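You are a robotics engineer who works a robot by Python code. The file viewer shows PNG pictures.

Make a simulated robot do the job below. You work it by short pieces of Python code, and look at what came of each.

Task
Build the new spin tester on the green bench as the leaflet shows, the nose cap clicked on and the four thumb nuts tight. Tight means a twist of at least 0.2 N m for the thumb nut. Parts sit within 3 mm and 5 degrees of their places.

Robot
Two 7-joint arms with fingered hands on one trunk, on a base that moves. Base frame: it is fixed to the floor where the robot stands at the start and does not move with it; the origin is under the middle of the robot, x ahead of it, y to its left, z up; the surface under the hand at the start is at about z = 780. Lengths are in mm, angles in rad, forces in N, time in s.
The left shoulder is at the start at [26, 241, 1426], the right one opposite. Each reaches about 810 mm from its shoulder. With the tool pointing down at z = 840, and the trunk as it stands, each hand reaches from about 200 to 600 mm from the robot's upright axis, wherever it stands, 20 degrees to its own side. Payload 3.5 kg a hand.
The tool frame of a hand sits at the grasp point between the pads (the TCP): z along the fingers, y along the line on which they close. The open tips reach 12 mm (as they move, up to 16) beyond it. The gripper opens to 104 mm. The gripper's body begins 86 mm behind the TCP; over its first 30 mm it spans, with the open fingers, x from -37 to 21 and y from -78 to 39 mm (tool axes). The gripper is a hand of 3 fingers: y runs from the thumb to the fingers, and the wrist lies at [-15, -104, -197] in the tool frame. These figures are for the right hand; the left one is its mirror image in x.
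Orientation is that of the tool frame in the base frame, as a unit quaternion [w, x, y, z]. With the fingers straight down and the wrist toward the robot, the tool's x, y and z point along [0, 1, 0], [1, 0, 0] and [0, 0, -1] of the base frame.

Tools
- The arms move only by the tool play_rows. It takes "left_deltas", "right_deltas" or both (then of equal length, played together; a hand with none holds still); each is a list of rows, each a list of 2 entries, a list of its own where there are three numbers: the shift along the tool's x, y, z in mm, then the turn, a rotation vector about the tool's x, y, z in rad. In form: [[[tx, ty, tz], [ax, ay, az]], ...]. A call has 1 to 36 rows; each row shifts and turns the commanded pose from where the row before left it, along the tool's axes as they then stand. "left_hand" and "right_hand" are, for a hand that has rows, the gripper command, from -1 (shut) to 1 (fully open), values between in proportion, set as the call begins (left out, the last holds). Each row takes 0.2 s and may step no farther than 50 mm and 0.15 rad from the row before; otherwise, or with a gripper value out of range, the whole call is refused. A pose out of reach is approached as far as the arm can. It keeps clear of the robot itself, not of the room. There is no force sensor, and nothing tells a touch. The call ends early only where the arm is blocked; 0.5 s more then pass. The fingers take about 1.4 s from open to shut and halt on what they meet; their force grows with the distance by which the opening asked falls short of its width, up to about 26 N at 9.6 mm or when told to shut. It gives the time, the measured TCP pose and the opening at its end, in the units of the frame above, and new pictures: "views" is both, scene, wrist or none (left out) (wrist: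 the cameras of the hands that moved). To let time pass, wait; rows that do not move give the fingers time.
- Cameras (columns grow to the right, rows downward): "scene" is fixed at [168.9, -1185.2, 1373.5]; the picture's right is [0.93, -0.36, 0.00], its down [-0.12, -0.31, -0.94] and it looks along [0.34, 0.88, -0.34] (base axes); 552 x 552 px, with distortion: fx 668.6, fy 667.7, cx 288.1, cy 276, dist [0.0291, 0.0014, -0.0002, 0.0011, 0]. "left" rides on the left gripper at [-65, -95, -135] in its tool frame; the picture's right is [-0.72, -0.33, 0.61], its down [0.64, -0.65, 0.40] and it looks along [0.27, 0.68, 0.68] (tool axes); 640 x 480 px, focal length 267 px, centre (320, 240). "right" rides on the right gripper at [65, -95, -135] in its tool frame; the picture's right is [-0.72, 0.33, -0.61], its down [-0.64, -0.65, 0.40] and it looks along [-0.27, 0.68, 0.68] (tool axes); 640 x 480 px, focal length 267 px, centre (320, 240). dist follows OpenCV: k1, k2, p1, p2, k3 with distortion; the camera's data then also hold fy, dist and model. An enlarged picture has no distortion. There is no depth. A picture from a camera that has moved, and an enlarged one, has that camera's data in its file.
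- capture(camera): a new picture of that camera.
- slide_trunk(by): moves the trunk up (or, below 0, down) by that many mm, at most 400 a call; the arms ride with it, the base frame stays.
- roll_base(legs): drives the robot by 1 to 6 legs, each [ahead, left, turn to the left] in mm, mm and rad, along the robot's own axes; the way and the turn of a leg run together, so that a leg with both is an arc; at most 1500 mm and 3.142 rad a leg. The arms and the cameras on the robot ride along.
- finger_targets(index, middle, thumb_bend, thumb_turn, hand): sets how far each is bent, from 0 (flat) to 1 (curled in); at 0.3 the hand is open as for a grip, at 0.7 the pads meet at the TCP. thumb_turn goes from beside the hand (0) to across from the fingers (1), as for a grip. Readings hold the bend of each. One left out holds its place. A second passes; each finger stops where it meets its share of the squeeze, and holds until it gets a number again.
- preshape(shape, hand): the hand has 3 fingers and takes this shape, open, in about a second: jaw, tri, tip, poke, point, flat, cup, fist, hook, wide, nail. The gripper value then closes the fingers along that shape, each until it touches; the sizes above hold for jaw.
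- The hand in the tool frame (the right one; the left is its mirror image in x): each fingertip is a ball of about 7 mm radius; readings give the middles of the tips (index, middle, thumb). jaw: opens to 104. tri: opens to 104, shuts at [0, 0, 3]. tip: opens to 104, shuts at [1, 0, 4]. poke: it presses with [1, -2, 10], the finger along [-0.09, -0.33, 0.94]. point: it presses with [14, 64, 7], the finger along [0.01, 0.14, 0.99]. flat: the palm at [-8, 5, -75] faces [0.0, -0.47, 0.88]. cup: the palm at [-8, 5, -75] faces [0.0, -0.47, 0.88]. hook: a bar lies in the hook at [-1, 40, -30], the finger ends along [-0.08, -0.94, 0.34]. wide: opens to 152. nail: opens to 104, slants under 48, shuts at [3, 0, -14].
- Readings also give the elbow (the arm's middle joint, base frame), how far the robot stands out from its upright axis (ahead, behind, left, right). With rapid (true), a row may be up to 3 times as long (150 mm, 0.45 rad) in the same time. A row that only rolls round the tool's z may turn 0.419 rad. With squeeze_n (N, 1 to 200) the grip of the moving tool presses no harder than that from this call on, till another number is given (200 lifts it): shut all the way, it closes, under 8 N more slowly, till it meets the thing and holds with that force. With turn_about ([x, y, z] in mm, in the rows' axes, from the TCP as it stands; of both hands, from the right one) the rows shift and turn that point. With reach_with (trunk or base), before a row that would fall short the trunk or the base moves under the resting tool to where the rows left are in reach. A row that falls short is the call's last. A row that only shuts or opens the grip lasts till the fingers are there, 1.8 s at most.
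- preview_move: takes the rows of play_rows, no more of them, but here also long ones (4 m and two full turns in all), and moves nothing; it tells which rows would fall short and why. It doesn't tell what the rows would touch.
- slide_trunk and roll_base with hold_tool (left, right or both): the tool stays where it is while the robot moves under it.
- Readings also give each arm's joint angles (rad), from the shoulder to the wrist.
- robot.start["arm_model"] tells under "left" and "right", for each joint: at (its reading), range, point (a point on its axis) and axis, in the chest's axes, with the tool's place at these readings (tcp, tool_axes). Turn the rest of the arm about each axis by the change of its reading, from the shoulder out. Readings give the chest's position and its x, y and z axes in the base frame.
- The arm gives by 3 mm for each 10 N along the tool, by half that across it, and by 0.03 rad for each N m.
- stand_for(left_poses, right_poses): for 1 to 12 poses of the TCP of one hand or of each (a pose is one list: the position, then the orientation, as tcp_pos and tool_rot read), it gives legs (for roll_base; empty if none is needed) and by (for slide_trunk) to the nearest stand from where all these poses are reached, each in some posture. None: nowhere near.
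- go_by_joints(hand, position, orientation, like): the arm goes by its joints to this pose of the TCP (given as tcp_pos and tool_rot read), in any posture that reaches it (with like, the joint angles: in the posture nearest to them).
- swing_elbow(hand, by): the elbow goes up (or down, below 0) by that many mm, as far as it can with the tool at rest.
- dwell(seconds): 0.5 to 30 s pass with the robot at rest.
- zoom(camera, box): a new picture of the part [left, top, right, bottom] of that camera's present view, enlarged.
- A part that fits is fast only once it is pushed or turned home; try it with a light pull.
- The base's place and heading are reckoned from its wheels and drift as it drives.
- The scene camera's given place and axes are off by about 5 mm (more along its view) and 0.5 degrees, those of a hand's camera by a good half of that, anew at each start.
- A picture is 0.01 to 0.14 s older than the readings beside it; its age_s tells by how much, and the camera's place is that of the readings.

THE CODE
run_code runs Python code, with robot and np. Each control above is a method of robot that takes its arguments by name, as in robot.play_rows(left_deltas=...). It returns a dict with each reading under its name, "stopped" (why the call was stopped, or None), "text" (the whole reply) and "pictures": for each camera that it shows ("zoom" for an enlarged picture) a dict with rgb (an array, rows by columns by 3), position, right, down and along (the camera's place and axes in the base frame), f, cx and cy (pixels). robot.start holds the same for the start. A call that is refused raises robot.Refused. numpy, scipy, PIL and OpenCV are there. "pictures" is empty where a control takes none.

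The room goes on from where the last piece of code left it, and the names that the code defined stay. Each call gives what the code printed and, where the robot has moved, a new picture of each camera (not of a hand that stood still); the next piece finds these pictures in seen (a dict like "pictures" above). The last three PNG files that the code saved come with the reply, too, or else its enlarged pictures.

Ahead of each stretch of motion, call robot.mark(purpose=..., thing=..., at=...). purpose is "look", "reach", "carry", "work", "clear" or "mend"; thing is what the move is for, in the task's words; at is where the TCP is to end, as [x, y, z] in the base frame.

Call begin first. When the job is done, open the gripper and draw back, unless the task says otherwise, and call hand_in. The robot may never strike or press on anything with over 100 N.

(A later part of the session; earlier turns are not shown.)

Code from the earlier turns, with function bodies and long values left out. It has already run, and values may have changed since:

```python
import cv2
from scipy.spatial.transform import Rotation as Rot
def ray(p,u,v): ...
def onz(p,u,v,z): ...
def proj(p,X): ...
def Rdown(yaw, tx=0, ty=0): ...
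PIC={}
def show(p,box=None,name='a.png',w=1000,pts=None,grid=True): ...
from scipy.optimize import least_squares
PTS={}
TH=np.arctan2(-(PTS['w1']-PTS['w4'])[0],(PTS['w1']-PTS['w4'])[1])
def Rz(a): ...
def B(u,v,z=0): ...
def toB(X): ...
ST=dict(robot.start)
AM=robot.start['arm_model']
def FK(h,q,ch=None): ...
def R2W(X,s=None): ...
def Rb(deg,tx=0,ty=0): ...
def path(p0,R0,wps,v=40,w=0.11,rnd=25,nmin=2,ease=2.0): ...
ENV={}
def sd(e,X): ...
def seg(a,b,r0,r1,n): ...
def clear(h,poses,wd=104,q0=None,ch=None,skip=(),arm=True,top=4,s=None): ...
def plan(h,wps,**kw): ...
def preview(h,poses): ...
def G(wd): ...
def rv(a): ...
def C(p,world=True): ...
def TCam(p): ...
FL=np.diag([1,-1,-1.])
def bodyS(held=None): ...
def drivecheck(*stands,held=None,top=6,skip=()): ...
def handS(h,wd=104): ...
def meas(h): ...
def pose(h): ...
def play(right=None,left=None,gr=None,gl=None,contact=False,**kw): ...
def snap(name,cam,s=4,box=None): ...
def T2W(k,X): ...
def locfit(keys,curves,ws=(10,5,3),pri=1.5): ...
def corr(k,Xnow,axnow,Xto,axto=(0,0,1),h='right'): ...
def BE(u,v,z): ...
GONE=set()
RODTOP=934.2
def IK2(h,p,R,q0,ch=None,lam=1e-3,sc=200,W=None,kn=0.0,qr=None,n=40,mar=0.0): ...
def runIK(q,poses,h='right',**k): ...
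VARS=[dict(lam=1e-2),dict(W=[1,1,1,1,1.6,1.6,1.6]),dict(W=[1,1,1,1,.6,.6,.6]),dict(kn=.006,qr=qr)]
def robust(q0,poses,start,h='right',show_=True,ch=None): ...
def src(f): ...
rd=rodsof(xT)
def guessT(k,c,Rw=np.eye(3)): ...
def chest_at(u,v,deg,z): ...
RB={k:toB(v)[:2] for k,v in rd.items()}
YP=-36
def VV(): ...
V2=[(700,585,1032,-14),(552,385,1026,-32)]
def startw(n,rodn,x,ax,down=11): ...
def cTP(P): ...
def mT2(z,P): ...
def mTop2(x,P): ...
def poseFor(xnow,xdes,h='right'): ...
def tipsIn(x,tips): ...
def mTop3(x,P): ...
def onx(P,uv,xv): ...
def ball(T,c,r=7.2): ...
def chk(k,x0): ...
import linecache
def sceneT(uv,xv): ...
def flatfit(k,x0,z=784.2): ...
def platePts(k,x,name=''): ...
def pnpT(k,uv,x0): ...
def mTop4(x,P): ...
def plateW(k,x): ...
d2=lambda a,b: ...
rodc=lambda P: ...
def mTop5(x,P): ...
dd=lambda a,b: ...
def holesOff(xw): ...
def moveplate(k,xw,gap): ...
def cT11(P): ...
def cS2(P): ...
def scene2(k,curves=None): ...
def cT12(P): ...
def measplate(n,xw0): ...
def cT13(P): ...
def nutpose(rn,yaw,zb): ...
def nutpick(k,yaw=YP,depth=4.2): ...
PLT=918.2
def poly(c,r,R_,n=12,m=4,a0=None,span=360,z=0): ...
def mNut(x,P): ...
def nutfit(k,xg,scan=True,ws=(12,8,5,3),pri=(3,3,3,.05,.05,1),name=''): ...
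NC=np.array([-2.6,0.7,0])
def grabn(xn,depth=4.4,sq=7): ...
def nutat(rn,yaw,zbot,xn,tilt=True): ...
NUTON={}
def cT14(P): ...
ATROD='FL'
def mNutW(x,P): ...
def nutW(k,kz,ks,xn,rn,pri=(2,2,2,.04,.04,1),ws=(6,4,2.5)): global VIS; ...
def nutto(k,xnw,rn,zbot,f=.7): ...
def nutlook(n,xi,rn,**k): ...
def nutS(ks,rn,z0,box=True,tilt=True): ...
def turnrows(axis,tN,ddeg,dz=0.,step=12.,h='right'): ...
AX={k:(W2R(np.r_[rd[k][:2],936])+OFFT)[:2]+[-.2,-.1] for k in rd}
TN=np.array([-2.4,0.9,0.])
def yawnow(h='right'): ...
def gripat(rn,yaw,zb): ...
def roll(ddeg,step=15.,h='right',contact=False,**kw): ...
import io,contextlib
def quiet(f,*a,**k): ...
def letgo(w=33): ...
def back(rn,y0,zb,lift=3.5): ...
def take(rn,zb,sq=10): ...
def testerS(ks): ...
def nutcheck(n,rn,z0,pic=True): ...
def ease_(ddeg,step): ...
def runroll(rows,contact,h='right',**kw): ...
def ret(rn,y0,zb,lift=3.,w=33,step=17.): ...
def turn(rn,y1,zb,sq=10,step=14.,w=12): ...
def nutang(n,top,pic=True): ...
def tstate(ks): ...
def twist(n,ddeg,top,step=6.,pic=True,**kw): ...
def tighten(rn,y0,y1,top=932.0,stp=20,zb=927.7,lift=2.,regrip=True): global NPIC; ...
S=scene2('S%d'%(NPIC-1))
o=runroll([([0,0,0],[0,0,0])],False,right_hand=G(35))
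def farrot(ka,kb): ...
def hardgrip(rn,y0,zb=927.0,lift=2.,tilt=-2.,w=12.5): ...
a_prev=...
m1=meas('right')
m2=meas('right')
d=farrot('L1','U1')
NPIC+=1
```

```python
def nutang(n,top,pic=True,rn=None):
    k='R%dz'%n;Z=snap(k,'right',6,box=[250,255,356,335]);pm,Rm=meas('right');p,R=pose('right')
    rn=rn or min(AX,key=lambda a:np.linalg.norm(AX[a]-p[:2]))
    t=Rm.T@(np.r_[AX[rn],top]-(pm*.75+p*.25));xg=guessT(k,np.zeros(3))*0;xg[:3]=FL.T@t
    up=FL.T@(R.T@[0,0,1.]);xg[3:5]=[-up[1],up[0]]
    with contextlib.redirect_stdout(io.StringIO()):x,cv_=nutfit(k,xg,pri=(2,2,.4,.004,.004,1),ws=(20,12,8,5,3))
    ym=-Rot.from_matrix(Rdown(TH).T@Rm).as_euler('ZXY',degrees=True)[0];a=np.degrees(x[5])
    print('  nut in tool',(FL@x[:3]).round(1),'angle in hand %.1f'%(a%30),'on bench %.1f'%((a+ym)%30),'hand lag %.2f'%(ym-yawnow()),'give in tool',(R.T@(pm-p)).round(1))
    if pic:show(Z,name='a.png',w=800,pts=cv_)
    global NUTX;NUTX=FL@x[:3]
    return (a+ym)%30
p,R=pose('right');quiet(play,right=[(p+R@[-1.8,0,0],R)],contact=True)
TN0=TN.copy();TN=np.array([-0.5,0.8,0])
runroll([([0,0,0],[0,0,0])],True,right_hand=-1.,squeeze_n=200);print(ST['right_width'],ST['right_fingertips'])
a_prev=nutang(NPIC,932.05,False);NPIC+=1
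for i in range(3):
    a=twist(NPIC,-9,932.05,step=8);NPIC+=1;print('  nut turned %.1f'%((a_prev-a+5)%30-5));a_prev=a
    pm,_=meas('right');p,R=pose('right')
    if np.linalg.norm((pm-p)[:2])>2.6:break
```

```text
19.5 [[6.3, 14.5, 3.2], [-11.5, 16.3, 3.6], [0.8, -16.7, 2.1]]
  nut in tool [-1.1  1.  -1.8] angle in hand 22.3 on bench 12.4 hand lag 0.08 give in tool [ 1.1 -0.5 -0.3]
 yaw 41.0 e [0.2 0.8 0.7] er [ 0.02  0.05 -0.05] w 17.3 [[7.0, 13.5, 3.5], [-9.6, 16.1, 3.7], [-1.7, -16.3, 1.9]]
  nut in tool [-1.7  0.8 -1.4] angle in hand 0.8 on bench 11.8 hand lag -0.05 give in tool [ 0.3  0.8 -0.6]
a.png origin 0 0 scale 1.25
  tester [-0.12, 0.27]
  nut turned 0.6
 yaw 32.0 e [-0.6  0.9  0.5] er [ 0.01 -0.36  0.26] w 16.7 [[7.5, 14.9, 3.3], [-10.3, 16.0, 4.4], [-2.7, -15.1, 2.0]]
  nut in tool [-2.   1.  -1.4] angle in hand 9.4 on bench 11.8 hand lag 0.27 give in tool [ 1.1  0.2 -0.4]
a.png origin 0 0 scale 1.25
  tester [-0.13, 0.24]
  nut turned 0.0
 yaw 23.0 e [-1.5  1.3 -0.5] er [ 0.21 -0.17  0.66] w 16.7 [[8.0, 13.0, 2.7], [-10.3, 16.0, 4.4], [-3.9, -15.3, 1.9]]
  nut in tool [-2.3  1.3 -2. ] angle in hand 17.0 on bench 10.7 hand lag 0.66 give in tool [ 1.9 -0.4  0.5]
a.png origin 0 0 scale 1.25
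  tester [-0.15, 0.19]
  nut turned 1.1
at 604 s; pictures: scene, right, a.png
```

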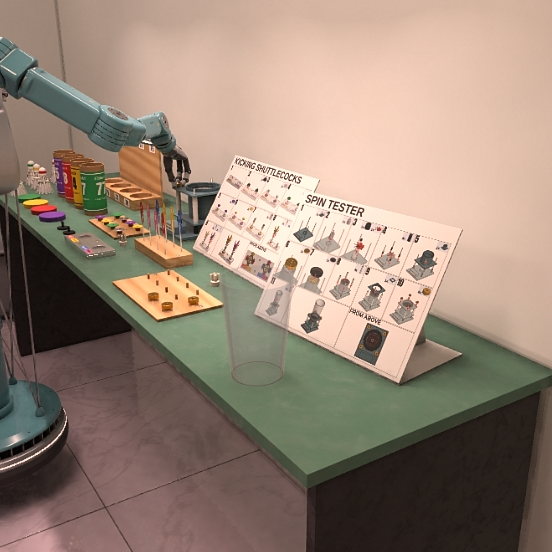

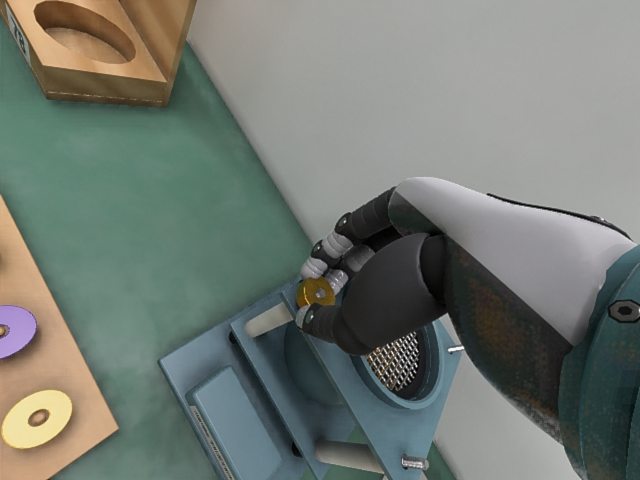

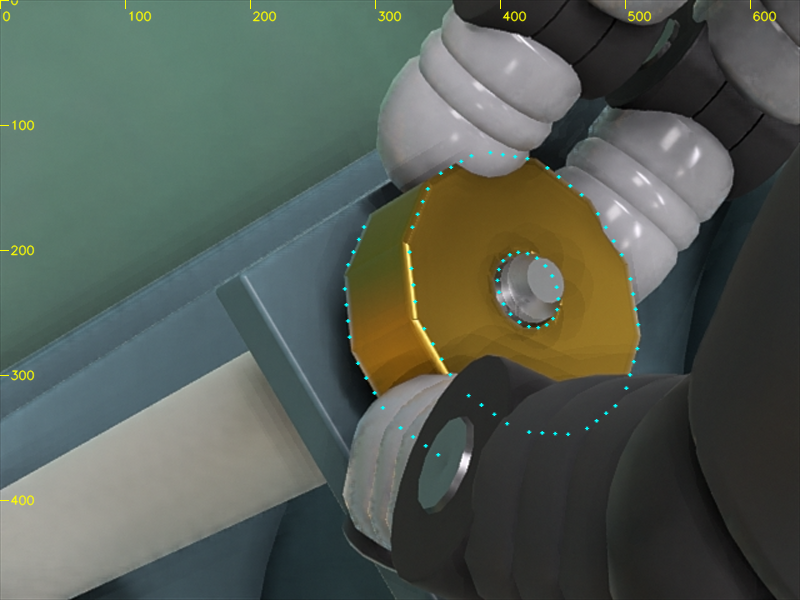

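```python
def release(rn,w=33):
    global NPIC
    snap('L1','right');m1=meas('right');t1=NUTX.copy()
    runroll([([0,0,0],[0,0,0])],True,right_hand=G(w));snap('U1','right');m2=meas('right')
    print((m2[0]-m1[0]).round(2),np.degrees(Rot.from_matrix(m2[1]@m1[1].T).as_rotvec()).round(2))
    d=farrot('L1','U1');print('twist about %.2f N m'%(-d/1.719))
    a=nutang(NPIC,932.05);NPIC+=1;return a
robot.mark(purpose='clear',thing='thumb nut',at=[float(v) for v in pose('right')[0]+[0,0,40]])
release('FL');TN=TN0.copy()
```

```text
[ 0.97 -1.86  0.06] [-0.42  0.21 -0.57]
  moved [ 1.03 -1.41  0.27] turned [-0.4   0.11 -0.65] inl 50 / 57
twist about 0.38 N m
  nut in tool [-0.4  1.2 -2.1] angle in hand 19.1 on bench 12.2 hand lag 0.10 give in tool [-0.2 -0.7  0.4]
a.png origin 0 0 scale 1.25
at 605 s; pictures: scene, right, a.png
```

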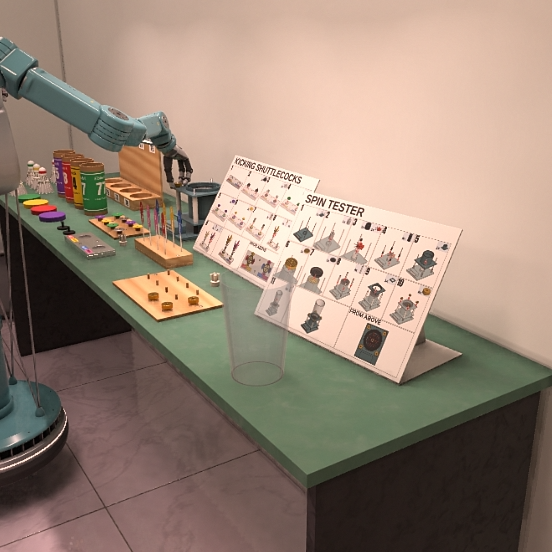

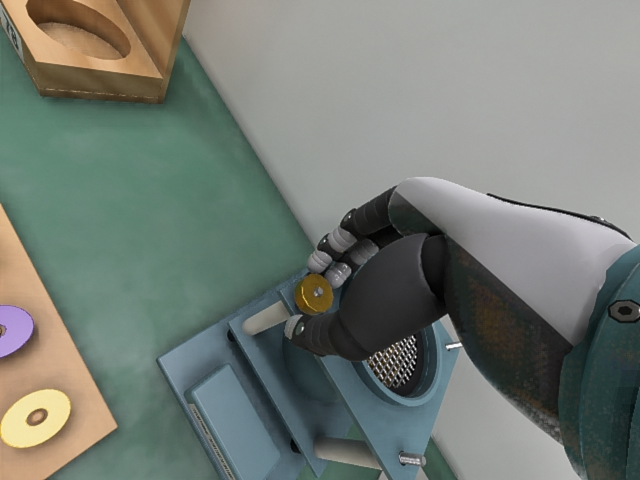

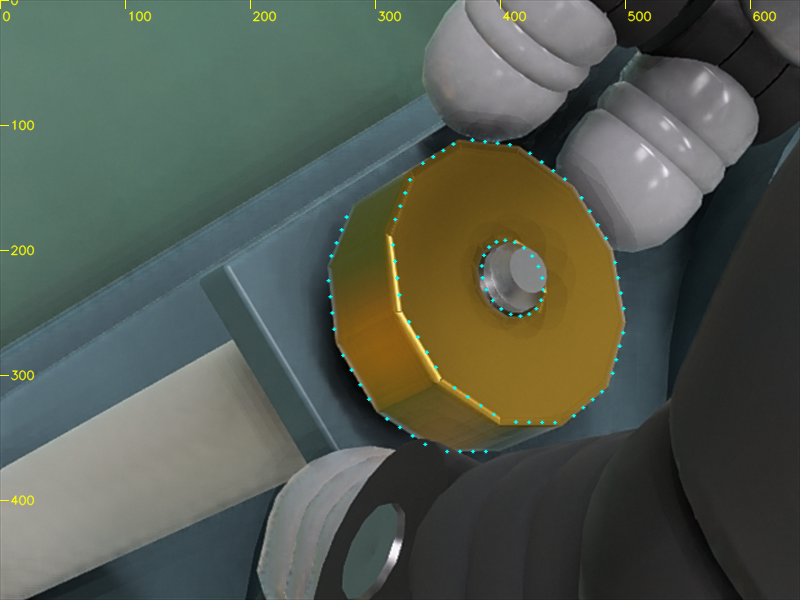

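```python
NUTON['FL']=932.05;ENV['nFL']=('c',RB['FL'],13,918,932.1)
S=scene2('S205');pt5,Rt5=PIC['R205z']['tcp'];print(PIC['R205z']['tips'])
S5=dict(S)
Zs=scene2('S205');show(Zs,box=[60,150,300,380],name='c.png',w=1150)
P=C('U1');locfit(['U1'],cT14,ws=(10,6,4,2.5));P=C('U1')
wl=lambda u:[np.linspace(BE(u,780,780.3),BE(u,1000,780.3),30)]
show(P,box=[500,0,1500,1100],name='b.png',w=1000,pts=[proj(P,np.linspace(B(957,780,780.3),B(957,1000,780.3),30))] if False else None)
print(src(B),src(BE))
show(PIC['R205z'],name='a.png',w=600);
print([k for k in PIC if k.startswith('R20')])
```

```text
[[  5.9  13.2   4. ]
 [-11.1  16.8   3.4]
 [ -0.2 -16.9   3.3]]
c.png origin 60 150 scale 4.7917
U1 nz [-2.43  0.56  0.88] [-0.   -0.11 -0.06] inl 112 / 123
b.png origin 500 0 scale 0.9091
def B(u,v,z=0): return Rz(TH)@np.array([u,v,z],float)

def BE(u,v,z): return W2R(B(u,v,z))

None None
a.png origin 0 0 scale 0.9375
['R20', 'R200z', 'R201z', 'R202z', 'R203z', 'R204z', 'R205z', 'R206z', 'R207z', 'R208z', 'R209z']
at 605 s; pictures: c.png, b.png, a.png
```

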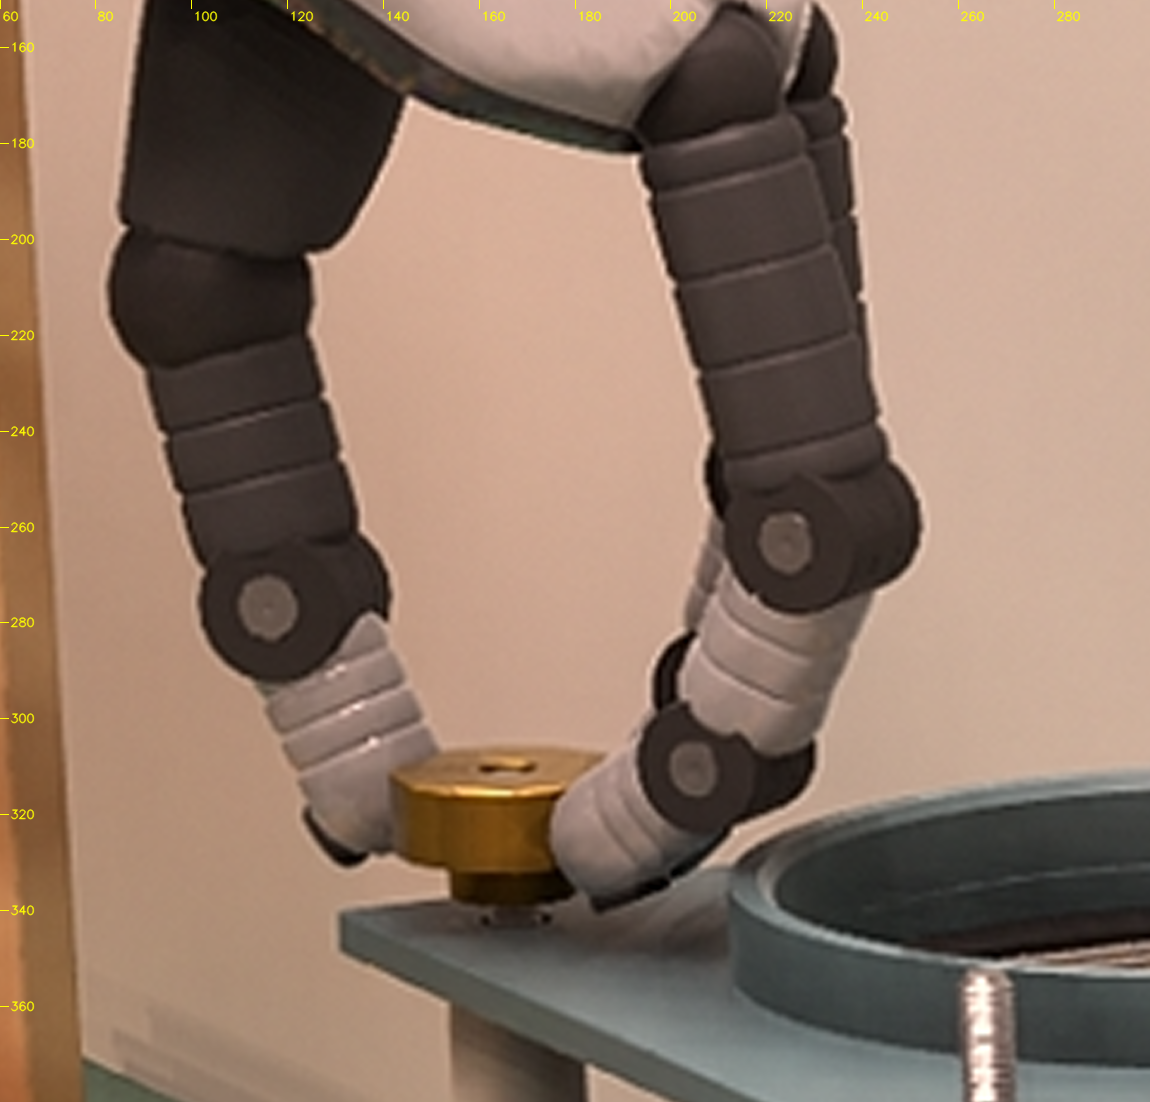

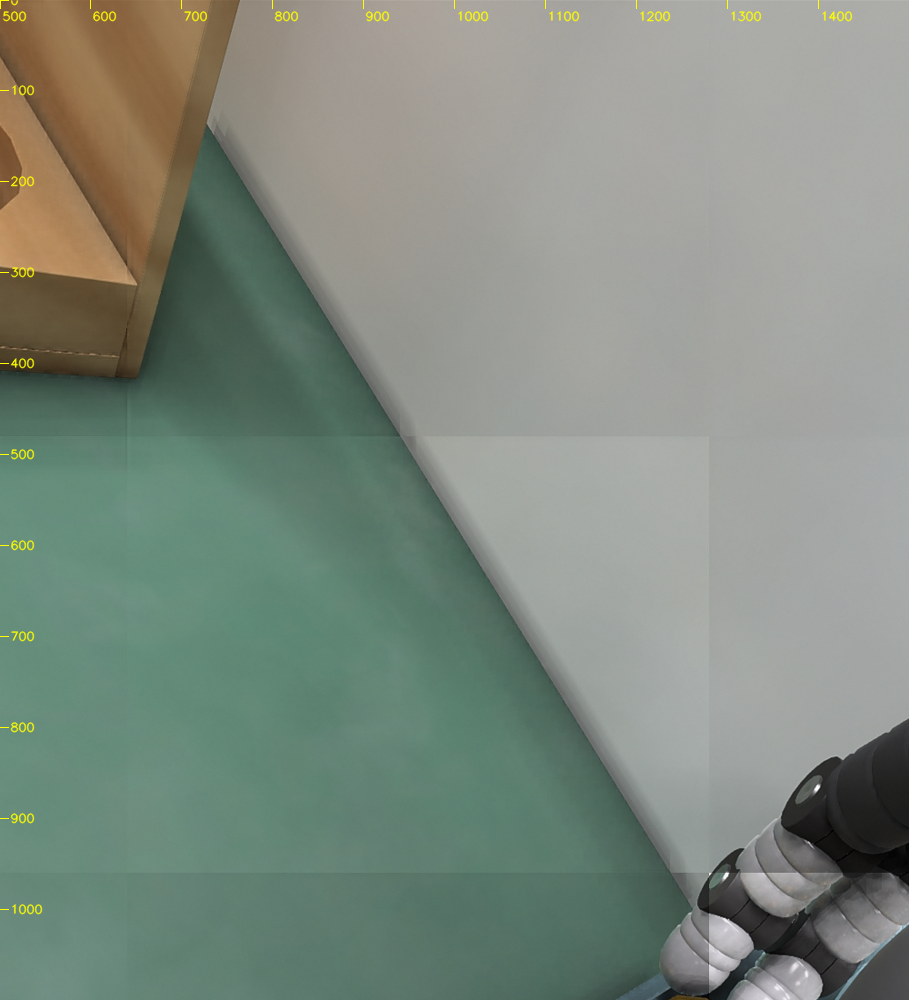

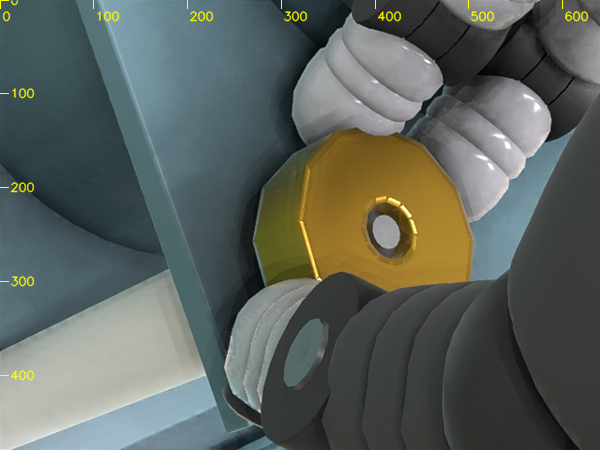

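```python
P=C('U1')
for uv in ((207,125),(400,435),(640,826)):print('wall foot',toB(onz(P,500+uv[0]/.9091,uv[1]/.9091,780.3)).round(1))
T=TCam('U1');print('idx hubP open33',[onx(T,(500+807/.9091,790/.9091),x).round(1).tolist() for x in (14,15,16)])
S=scene2('S205');Rw=Rz(TH)@Rz(-TH)@Rb(-55.1);c0=np.r_[rd['FL'][:2],935.27]
# yaw in the world = yaw on the bench
Rw=np.stack([Rz(TH+np.radians(-55.1))@np.array(v,float) for v in ([0,1,0],[1,0,0],[0,0,-1])],1)
def sT(uv,xv):
    o,d=ray(S,60+uv[0]/4.7917,150+uv[1]/4.7917);o=Rw.T@(o-c0);d=Rw.T@d;return o+d*(xv-o[0])/d[0]
for nm,uv,xs in (('mid hubP',(786,542),(-16,-17,-18)),('mid hubP rim',(786,612),(-17,)),('mid hubP outer',(921,522),(-1,-2)),('mid hubD',(692,769),(-16,-17)),('mcp',(836,60),(15,12))):
    print(nm,[sT(uv,x).round(1).tolist() for x in xs])
print(ENV['leafK'],ENV['feathers'])
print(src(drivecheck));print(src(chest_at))
```

```text
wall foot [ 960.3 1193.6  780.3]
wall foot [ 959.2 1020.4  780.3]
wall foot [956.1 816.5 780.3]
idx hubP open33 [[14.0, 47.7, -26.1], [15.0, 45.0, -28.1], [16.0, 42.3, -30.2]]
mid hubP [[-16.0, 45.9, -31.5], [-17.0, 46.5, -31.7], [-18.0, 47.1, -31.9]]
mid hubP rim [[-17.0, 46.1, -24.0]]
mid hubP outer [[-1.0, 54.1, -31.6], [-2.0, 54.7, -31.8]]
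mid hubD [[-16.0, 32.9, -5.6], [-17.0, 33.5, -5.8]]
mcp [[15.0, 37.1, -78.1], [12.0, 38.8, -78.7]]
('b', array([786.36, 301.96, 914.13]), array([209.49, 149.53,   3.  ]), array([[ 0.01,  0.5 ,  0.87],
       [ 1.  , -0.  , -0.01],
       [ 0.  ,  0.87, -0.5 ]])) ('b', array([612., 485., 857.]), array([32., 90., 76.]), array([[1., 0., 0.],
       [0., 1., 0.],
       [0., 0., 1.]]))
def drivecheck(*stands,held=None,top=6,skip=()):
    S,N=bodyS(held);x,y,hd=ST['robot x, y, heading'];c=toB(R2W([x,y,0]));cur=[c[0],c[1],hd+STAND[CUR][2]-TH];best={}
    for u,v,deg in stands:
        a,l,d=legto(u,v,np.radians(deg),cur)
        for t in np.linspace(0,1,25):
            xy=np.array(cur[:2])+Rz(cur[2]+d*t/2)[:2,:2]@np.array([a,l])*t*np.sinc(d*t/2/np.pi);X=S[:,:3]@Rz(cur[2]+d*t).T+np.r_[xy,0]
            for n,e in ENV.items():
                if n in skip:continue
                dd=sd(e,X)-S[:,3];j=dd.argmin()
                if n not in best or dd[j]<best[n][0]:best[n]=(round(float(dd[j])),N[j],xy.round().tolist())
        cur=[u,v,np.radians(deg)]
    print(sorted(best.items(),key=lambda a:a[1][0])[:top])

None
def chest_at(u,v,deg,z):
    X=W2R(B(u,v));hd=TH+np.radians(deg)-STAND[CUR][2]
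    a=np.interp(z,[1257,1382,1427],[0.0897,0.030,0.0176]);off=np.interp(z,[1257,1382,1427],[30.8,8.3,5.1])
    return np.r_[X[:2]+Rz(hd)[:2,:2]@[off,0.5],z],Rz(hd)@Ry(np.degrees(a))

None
at 605 s; pictures: none, as the robot has not moved
```

```python
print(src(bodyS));print(ENV['table']);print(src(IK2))
def gripat(rn,yaw,zb,beta=0.):
    R_=Rb(yaw)@rv(np.radians([beta,0,0]));return np.r_[AX[rn],zb]-R_@(TN+[0,0,3.3]),R_
def armclear(q,ch,p_,R_,names=('wall','leafK','feathers','speed','cans')):
    _,_,pts,_=FK('right',q,ch);S_,N_=handS('right',30);keep=np.array([n!='finger' for n in N_]);S_=S_[keep];N_=[n for n in N_ if n!='finger']
    A=np.vstack([seg(pts[1],pts[3],60,62,6),seg(pts[3],pts[5],62,48,7)]);X=np.vstack([S_[:,:3]@R_.T+p_,A[:,:3]]);r_=np.r_[S_[:,3],A[:,3]];NN=N_+['arm']*len(A);Xb=toB(R2W(X))
    return min(((sd(ENV[n],Xb)-r_).min(),n,NN[(sd(ENV[n],Xb)-r_).argmin()]) for n in names)
def yawrange(rn,ch,beta=7,q0=None):
    q0=np.array([0.45,0.6,-0.35,1.6,0.35,-1.2,0.6]) if q0 is None else q0
    Q,e=runIK(q0,[gripat(rn,0,930,beta)]*12,ch=ch,**VARS[0]);qa=Q[-1];out=[]
    for sg in (1,-1):
        q=qa;last=None
        for y in range(0,sg*120,sg*5):
            g=gripat(rn,y,930,beta);Q,e=runIK(q,[g],ch=ch,**VARS[0]);q=Q[-1];m=np.minimum(q-AM['right']['lo'],AM['right']['hi']-q);b=armclear(q,ch,*g)
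            if e>1 or q[3]<.35 or m.min()<.1 or b[0]<8:last=(y-sg*5,'reach' if (e>1 or q[3]<.35) else 'j%d'%(m.argmin()+1) if m.min()<.1 else b[1]+b[2]);break
        out.append(last)
    return out
for st in ((134,827.2,25.4,1306),(134,827.2,25.4,1257),(134,827.2,45,1306),(134,827.2,60,1306),(190,827.2,25.4,1306),(230,827.2,25.4,1306)):
    ch=chest_at(*st);print(st,[(rn,yawrange(rn,ch,7 if rn[0]=='B' else 0)) for rn in ('BL','BR','FR')])
```

```text
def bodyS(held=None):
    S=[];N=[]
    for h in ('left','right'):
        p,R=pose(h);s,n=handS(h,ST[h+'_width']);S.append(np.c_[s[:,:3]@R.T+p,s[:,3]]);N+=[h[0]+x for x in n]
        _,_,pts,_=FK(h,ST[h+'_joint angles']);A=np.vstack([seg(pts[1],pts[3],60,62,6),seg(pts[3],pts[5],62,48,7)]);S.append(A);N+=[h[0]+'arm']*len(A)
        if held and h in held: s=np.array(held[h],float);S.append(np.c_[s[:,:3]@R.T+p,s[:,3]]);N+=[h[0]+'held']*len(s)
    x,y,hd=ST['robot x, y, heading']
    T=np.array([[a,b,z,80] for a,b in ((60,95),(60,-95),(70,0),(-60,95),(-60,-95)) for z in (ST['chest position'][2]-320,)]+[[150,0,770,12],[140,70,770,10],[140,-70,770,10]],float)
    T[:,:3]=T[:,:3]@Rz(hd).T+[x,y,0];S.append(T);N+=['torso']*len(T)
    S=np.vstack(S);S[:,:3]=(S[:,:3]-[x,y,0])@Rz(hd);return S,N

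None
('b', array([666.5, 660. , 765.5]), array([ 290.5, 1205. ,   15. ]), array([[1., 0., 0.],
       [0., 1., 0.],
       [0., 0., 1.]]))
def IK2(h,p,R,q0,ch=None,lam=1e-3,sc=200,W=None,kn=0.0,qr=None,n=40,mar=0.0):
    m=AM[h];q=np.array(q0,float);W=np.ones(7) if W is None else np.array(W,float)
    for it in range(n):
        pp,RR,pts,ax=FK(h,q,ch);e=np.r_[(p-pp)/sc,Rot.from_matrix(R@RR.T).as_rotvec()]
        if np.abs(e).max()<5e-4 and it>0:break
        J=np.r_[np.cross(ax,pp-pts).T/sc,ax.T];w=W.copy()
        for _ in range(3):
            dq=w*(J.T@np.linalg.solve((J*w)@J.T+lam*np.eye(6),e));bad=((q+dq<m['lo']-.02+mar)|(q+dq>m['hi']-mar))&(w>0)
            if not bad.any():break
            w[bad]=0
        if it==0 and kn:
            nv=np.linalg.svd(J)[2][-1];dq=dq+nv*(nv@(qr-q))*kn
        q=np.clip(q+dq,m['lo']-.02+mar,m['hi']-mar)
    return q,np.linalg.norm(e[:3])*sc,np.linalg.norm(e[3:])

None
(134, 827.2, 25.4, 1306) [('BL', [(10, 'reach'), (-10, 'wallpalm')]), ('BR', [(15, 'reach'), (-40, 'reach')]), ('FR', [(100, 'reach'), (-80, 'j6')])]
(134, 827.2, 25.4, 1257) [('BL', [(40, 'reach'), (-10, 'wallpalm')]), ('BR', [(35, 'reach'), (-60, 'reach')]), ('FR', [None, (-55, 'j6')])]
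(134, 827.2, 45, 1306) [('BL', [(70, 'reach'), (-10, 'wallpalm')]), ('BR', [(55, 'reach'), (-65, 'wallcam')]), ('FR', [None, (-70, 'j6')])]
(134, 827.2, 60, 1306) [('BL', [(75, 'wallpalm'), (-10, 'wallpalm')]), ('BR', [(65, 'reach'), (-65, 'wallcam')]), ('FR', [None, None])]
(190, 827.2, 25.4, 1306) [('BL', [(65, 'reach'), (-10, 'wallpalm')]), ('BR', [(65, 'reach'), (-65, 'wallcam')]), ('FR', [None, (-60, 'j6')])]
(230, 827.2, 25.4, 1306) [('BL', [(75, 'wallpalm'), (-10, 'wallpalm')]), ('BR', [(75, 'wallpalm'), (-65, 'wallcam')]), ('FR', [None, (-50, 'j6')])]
at 605 s; pictures: none, as the robot has not moved
```

```python
for st in ((134,827.2,25.4,1306),(134,827.2,25.4,1257),(134,827.2,40,1306),(170,827.2,25.4,1306),(200,827.2,25.4,1306)):
    ch=chest_at(*st);print(st,[(rn,yawrange(rn,ch,-7 if rn[0]=='B' else 0)) for rn in ('BL','BR','FR')])
print(ST['chest position'],ST['chest axes'],chest_at(134,827.2,25.4,1306))
Z=snap('Sx','scene',2,box=[0,276,276,552]);show(Z,name='a.png',w=900)
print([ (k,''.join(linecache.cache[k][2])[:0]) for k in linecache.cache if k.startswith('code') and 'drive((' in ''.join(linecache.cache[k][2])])
import re
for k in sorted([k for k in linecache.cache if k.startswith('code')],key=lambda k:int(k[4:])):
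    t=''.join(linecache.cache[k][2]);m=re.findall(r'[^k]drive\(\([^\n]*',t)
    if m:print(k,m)
```

```text
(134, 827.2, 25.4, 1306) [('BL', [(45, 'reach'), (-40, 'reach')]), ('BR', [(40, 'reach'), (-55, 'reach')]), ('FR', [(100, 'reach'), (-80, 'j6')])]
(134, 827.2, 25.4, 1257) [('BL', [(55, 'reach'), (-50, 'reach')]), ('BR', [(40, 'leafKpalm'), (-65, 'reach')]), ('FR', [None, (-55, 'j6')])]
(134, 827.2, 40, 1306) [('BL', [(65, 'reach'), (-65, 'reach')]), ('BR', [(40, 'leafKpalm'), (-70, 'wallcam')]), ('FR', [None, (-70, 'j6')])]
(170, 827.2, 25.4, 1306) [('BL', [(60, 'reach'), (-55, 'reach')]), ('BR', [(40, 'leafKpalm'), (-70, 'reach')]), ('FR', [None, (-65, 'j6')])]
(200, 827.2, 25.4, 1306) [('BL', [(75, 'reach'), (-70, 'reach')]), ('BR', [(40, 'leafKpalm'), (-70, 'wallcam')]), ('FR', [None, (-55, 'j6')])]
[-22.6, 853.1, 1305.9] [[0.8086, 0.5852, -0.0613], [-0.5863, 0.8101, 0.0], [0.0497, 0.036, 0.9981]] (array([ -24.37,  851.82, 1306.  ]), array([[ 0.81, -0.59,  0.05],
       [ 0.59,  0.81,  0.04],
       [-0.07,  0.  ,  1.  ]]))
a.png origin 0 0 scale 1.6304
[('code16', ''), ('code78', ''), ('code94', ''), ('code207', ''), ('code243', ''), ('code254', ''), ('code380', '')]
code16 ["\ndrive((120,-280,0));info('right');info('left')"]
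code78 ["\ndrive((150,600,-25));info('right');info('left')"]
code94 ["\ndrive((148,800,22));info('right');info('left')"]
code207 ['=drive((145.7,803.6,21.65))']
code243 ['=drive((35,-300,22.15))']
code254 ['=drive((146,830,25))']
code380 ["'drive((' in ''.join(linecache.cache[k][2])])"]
at 605 s; pictures: a.png
```

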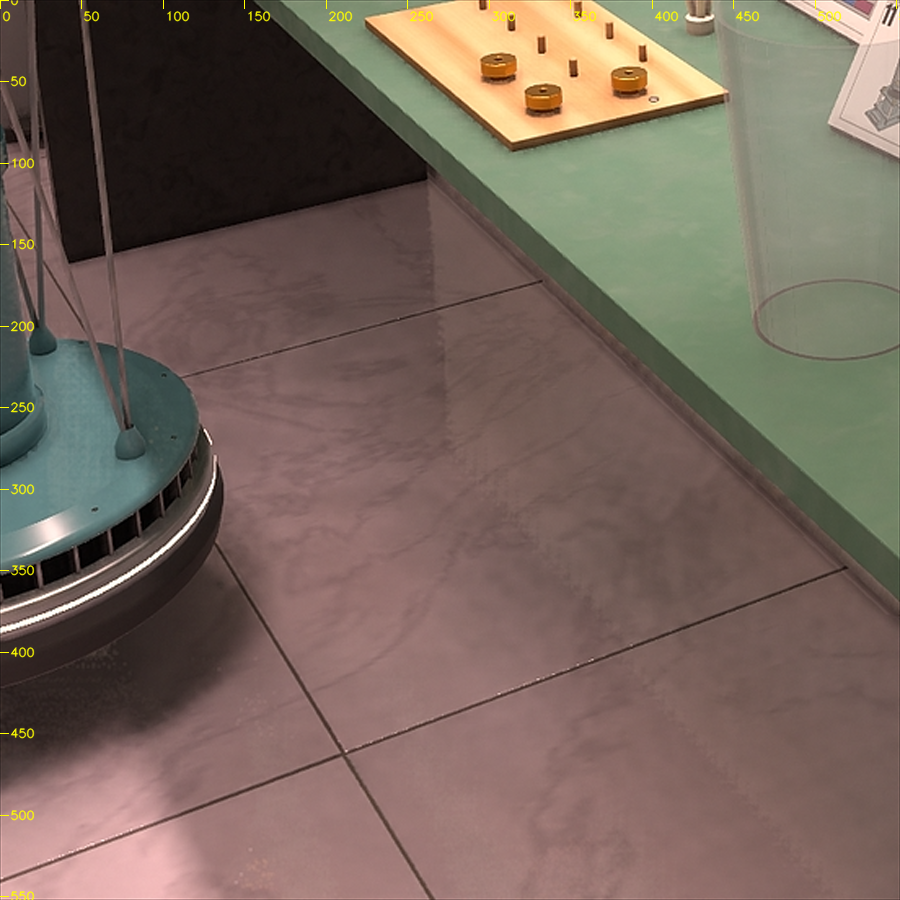

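```python
print(V2,YP,NC,TN,TN0,AX,NUTON,ATROD,GONE,NPIC)
print({k:np.round(v,1).tolist() for k,v in PTS.items() if 'nut' in k.lower()})
print([ (k if isinstance(k,str) else k) for k in (ENV.keys() if isinstance(ENV,dict) else ENV)])
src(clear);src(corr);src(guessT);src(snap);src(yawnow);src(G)
print(pose('right'),yawnow())
```

```text
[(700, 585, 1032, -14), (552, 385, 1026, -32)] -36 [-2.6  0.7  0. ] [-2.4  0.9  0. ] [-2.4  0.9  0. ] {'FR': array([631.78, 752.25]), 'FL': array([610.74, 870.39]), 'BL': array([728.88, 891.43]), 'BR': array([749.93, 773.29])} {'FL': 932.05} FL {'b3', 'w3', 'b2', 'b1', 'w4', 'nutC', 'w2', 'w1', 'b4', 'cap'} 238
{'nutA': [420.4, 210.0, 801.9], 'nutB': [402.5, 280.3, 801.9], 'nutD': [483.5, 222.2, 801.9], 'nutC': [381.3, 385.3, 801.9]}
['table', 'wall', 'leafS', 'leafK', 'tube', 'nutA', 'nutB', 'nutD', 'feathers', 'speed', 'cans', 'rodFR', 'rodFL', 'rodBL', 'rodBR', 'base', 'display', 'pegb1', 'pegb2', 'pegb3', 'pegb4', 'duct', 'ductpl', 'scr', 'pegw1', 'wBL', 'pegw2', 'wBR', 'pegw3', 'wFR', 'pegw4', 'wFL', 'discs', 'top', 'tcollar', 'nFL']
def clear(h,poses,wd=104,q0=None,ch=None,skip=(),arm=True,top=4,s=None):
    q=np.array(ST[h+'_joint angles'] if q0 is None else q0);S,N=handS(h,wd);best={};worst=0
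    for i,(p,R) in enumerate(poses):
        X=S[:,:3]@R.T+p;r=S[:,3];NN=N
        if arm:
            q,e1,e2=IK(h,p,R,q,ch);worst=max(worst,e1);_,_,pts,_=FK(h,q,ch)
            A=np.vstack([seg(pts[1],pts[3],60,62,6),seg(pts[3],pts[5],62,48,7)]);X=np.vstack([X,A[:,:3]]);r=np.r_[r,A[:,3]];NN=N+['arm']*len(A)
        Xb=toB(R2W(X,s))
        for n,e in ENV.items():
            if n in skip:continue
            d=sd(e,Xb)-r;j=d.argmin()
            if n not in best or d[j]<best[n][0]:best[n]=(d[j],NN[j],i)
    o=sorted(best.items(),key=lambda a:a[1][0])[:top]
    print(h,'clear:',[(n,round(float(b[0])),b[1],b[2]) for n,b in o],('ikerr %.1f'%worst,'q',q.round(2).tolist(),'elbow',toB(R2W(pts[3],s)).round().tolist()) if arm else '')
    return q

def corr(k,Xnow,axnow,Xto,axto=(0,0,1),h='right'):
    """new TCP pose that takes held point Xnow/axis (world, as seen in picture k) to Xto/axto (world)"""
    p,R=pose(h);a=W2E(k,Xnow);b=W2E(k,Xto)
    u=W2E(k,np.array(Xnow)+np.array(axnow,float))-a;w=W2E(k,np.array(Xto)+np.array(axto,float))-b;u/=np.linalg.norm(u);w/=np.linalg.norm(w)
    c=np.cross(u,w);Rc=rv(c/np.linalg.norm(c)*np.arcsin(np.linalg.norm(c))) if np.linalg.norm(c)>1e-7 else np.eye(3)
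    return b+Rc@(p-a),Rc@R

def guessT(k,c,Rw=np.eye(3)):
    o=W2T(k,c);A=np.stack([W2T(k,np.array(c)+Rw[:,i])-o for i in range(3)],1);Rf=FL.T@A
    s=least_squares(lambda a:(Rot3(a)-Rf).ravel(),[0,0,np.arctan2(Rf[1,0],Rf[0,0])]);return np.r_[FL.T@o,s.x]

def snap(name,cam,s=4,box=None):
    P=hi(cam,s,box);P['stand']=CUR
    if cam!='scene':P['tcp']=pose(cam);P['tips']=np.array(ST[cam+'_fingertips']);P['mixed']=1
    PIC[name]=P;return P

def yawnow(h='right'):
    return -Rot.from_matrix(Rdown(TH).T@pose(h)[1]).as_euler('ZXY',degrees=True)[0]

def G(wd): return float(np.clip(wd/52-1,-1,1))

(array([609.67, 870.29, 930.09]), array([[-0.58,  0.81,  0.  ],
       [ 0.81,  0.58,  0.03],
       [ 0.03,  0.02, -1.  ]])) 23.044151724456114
at 605 s; pictures: none, as the robot has not moved
```

```python
p,R=pose('right')
for k in ('nutB','nutA','nutD'):
    pg,Rg=nutpick(k)
    wp=[(p+[0,0,30],R)]+VV()+[(pg+[0,0,90],Rg),(pg+[0,0,28],Rg)]
    P_=plan('right',wp)
    print(k,len(P_))
    robust(np.array(ST['right_joint angles']),P_,(p,R))
    clear('right',P_[2:],wd=42,skip=(k,))
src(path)
```

```text
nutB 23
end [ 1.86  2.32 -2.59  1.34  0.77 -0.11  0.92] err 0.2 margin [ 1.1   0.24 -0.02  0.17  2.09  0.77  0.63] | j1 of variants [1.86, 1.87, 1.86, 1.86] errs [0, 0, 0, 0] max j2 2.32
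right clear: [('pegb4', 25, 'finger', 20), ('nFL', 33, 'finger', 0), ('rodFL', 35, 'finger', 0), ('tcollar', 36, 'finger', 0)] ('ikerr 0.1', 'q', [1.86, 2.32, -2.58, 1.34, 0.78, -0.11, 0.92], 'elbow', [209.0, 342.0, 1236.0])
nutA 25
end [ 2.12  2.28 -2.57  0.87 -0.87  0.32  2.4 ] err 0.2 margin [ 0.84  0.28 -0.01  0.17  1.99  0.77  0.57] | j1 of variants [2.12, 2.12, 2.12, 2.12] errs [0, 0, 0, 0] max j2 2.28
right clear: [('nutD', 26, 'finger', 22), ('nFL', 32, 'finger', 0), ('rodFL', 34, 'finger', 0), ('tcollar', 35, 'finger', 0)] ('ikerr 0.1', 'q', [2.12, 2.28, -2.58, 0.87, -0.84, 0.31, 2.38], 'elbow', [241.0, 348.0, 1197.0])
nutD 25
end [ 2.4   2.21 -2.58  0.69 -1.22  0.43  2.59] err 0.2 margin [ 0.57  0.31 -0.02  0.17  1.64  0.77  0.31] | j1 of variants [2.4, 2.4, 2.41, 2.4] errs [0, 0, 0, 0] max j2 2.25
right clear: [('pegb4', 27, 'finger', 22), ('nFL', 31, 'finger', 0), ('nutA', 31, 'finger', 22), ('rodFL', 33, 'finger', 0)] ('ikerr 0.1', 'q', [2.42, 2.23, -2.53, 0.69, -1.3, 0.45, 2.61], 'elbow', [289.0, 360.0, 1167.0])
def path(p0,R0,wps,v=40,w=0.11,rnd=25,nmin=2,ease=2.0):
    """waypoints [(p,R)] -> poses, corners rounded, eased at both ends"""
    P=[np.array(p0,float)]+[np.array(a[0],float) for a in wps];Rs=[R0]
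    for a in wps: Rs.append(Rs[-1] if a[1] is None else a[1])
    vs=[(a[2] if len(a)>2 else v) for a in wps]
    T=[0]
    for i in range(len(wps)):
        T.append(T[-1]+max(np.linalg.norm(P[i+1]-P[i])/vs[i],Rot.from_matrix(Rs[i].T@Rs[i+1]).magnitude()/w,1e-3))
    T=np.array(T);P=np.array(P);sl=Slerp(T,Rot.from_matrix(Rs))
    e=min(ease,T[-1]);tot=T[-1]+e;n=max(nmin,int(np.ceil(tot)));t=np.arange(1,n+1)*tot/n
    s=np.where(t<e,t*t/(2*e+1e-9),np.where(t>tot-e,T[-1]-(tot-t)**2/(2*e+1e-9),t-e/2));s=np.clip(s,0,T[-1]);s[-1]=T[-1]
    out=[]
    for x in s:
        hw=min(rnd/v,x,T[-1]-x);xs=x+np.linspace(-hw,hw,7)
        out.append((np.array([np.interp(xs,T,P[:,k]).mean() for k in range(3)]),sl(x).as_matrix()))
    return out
at 605 s; pictures: none, as the robot has not moved
```

```python
k='nutB';pg,Rg=nutpick(k);p,R=pose('right')
robot.mark(purpose='reach',thing='thumb nut',at=[float(v) for v in pg])
wp=[(p+[0,0,30],R,22)]+VV()+[(pg+[0,0,90],Rg),(pg+[0,0,28],Rg,25)]
P_=plan('right',wp);preview('right',P_)
play(right=P_,gr=G(42))
kz='R%dz'%NPIC;NPIC+=1
Z=snap(kz,'right',6,box=[240,270,346,350]);xn,cv=nutfit(kz,guessT(kz,PTS[k]),pri=(3,3,.5,.004,.004,1));show(Z,name='a.png',w=800,pts=cv)
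```

```text
every row is in reach
right meas-cmd [0.3 0.5 1.3] [-0.01 -0.01  0.21]
right t 611.3 tcp [391.17 269.87 830.22] benchW [455.4 188.8 830.2] yaw/tilt [-35.83  -0.01  -0.01] w 41.0 q [-0.686, 0.377, 1.15, 1.34, 0.972, -0.749, -0.222] elbowB [ 177.  431. 1100.] tips [[6.3, 28.0, 4.6], [-11.0, 27.1, 4.1], [-0.6, -29.3, 3.1]]
R238z nut in tool [-2.49  0.61 29.15] ang [  0.6  -0.3 -58.1] [] score 63
a.png origin 0 0 scale 1.25
at 611 s; pictures: scene, right, a.png
```

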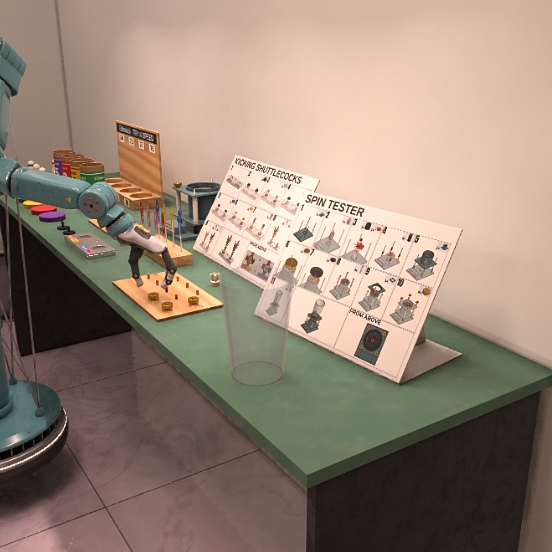

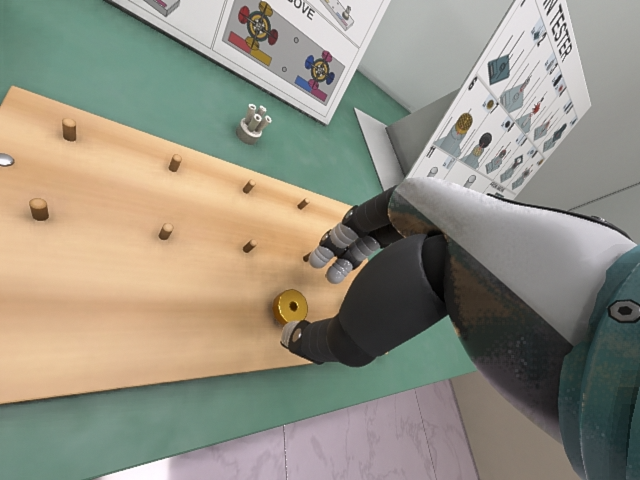

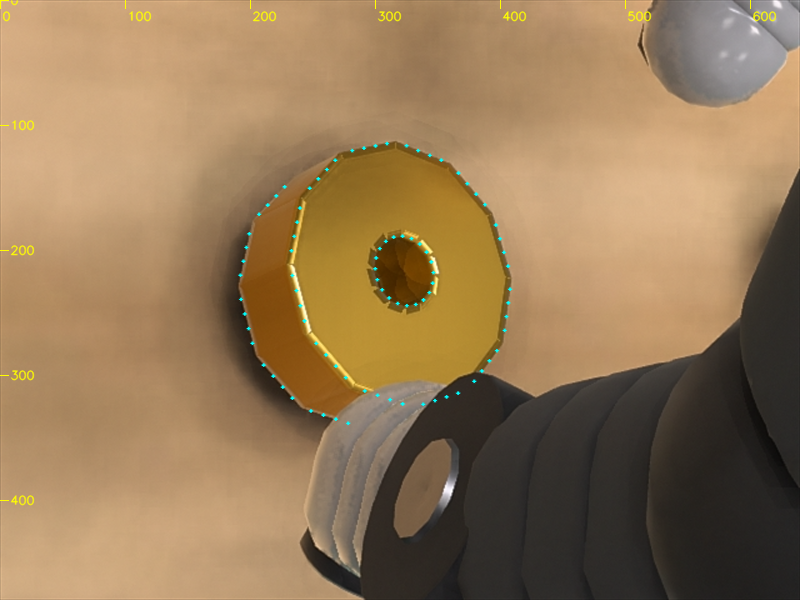

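```python
grabn(xn)
print(ST['right_width'],ST['right_fingertips'])
rn='FR'
robot.mark(purpose='carry',thing='thumb nut',at=[float(v) for v in nutat(rn,40,RODTOP+7,np.r_[FL.T@[-2.3,.9,-.4],0,0,0],False)[0]])
p,R=pose('right');play(right=plan('right',[(p+[0,0,12],R,8),(p+[0,0,40],R,20)],rnd=4))
kz='R%dz'%NPIC;NPIC+=1
Z=snap(kz,'right',6,box=[250,255,356,335]);xg=xn.copy();xg[:3]=FL.T@[-2.4,.9,-.6];xq,cv=nutfit(kz,xg,pri=(2,2,2,.04,.04,1));show(Z,name='a.png',w=800,pts=cv)
```

```text
right meas-cmd [-0.3 -1.  -0.4] [-0.    0.01 -0.12]
right t 612.8 tcp [390.99 269.52 799.95] benchW [455.2 188.5 800. ] yaw/tilt [-35.9   -0.01  -0.01] w 41.0 q [-0.634, 0.387, 1.112, 1.225, 1.002, -0.677, -0.304] elbowB [ 189.  434. 1089.] tips [[6.3, 28.0, 4.6], [-11.0, 27.1, 4.1], [-0.6, -29.3, 3.1]]
right meas-cmd [-0.3 -0.5 -0.1] [ 0.    0.01 -0.06]
right t 614.0 tcp [390.99 269.52 799.95] benchW [455.2 188.5 800. ] yaw/tilt [-35.9   -0.01  -0.01] w 21.2 q [-0.634, 0.387, 1.112, 1.225, 1.002, -0.677, -0.304] elbowB [ 189.  437. 1089.] tips [[6.4, 17.3, 4.8], [-10.3, 16.7, 3.7], [-0.2, -16.4, 3.4]]
21.2 [[6.4, 17.3, 4.8], [-10.3, 16.7, 3.7], [-0.2, -16.4, 3.4]]
right meas-cmd [-1.1 -0.6  1.5] [-0.01  0.04 -0.12]
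right t 615.5 tcp [390.56 269.28 840.56] benchW [454.7 188.3 840.6] yaw/tilt [-35.95   0.01  -0.02] w 21.6 q [-0.709, 0.372, 1.162, 1.381, 0.967, -0.77, -0.194] elbowB [ 170.  434. 1103.] tips [[6.2, 18.2, 2.1], [-11.1, 16.8, 4.3], [-0.2, -16.4, 3.4]]
R239z nut in tool [-2.72  2.45  0.  ] ang [  1.1  -3.5 -29.3] [] score 35
a.png origin 0 0 scale 1.25
at 616 s; pictures: scene, right, a.png
```

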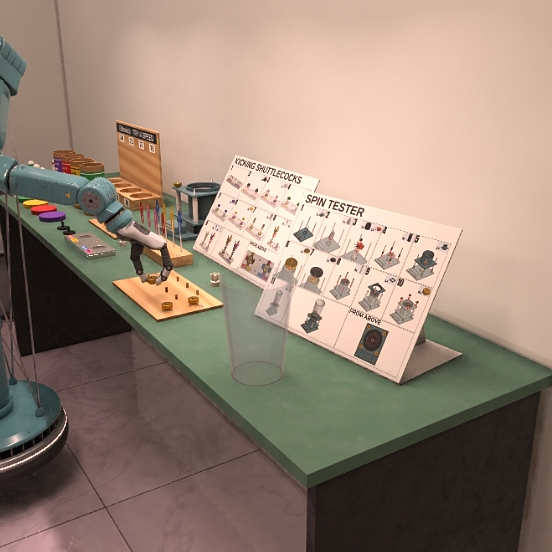

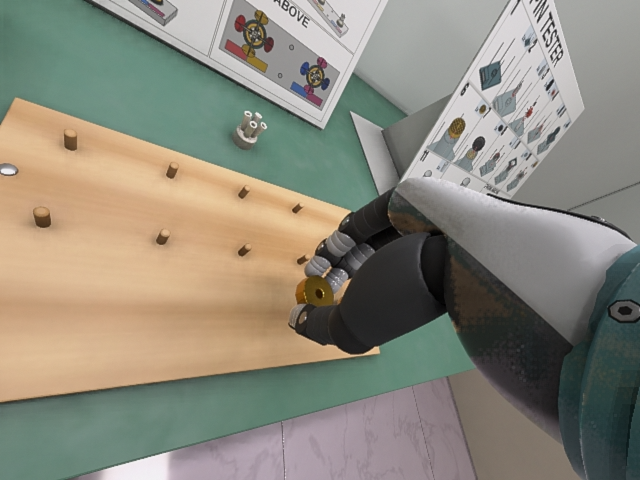

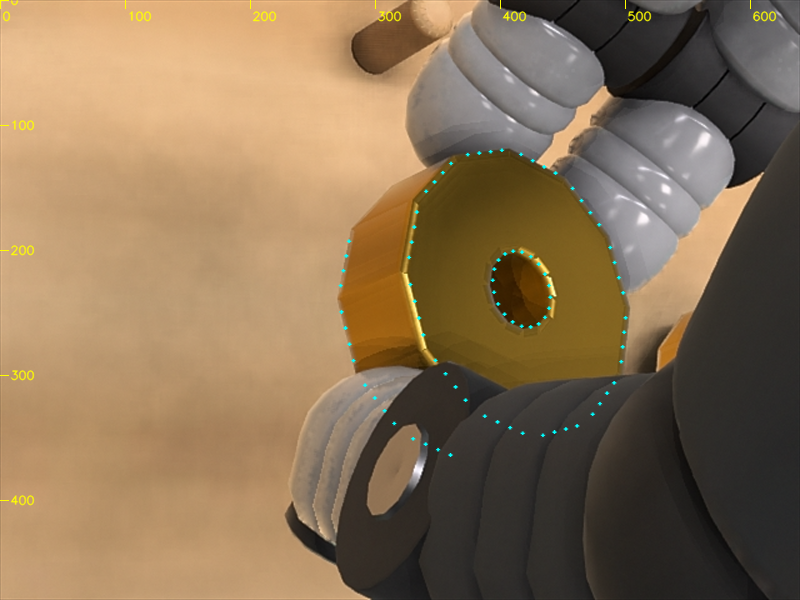

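```python
best=[]
for ax in (-6,0,6):
  for ay in (-8,-3,3):
    xg=xq.copy();xg[3:5]=np.radians([ax,ay])
    with contextlib.redirect_stdout(io.StringIO()) as f_:
        x_,cv_=nutfit(kz,xg,pri=(2,2,2,.15,.15,1))
    s=f_.getvalue().strip();print(s);best.append((int(s.split()[-1]),x_,cv_))
b=max(best,key=lambda a:a[0]);show(Z,box=[180,60,440,320],name='a.png',w=1000,pts=b[2]);show(Z,box=[180,60,440,320],name='b.png',w=1000)
```

```text
R239z nut in tool [-2.75  2.44  0.03] ang [  1.1  -3.3 -29. ] [] score 35
R239z nut in tool [-2.32  1.76 -0.94] ang [ 1.6 -3.1  0.3] [] score 36
R239z nut in tool [-2.71  2.36 -0.06] ang [  1.1  -3.4 -28.7] [] score 35
R239z nut in tool [-2.4   1.93 -0.72] ang [  1.7  -2.9 -29.7] [] score 33
R239z nut in tool [-2.49  2.07 -0.54] ang [  1.5  -3.  -29.2] [] score 35
R239z nut in tool [-2.61  2.31 -0.21] ang [  1.4  -3.4 -28.8] [] score 35
R239z nut in tool [-2.75  2.42  0.03] ang [  1.1  -3.5 -28.9] [] score 33
R239z nut in tool [-2.75  2.39 -0.02] ang [  1.   -3.4 -29. ] [] score 35
R239z nut in tool [-2.63  2.28 -0.22] ang [  1.3  -3.3 -29.1] [] score 35
a.png origin 180 60 scale 3.8462
b.png origin 180 60 scale 3.8462
at 616 s; pictures: a.png, b.png
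```

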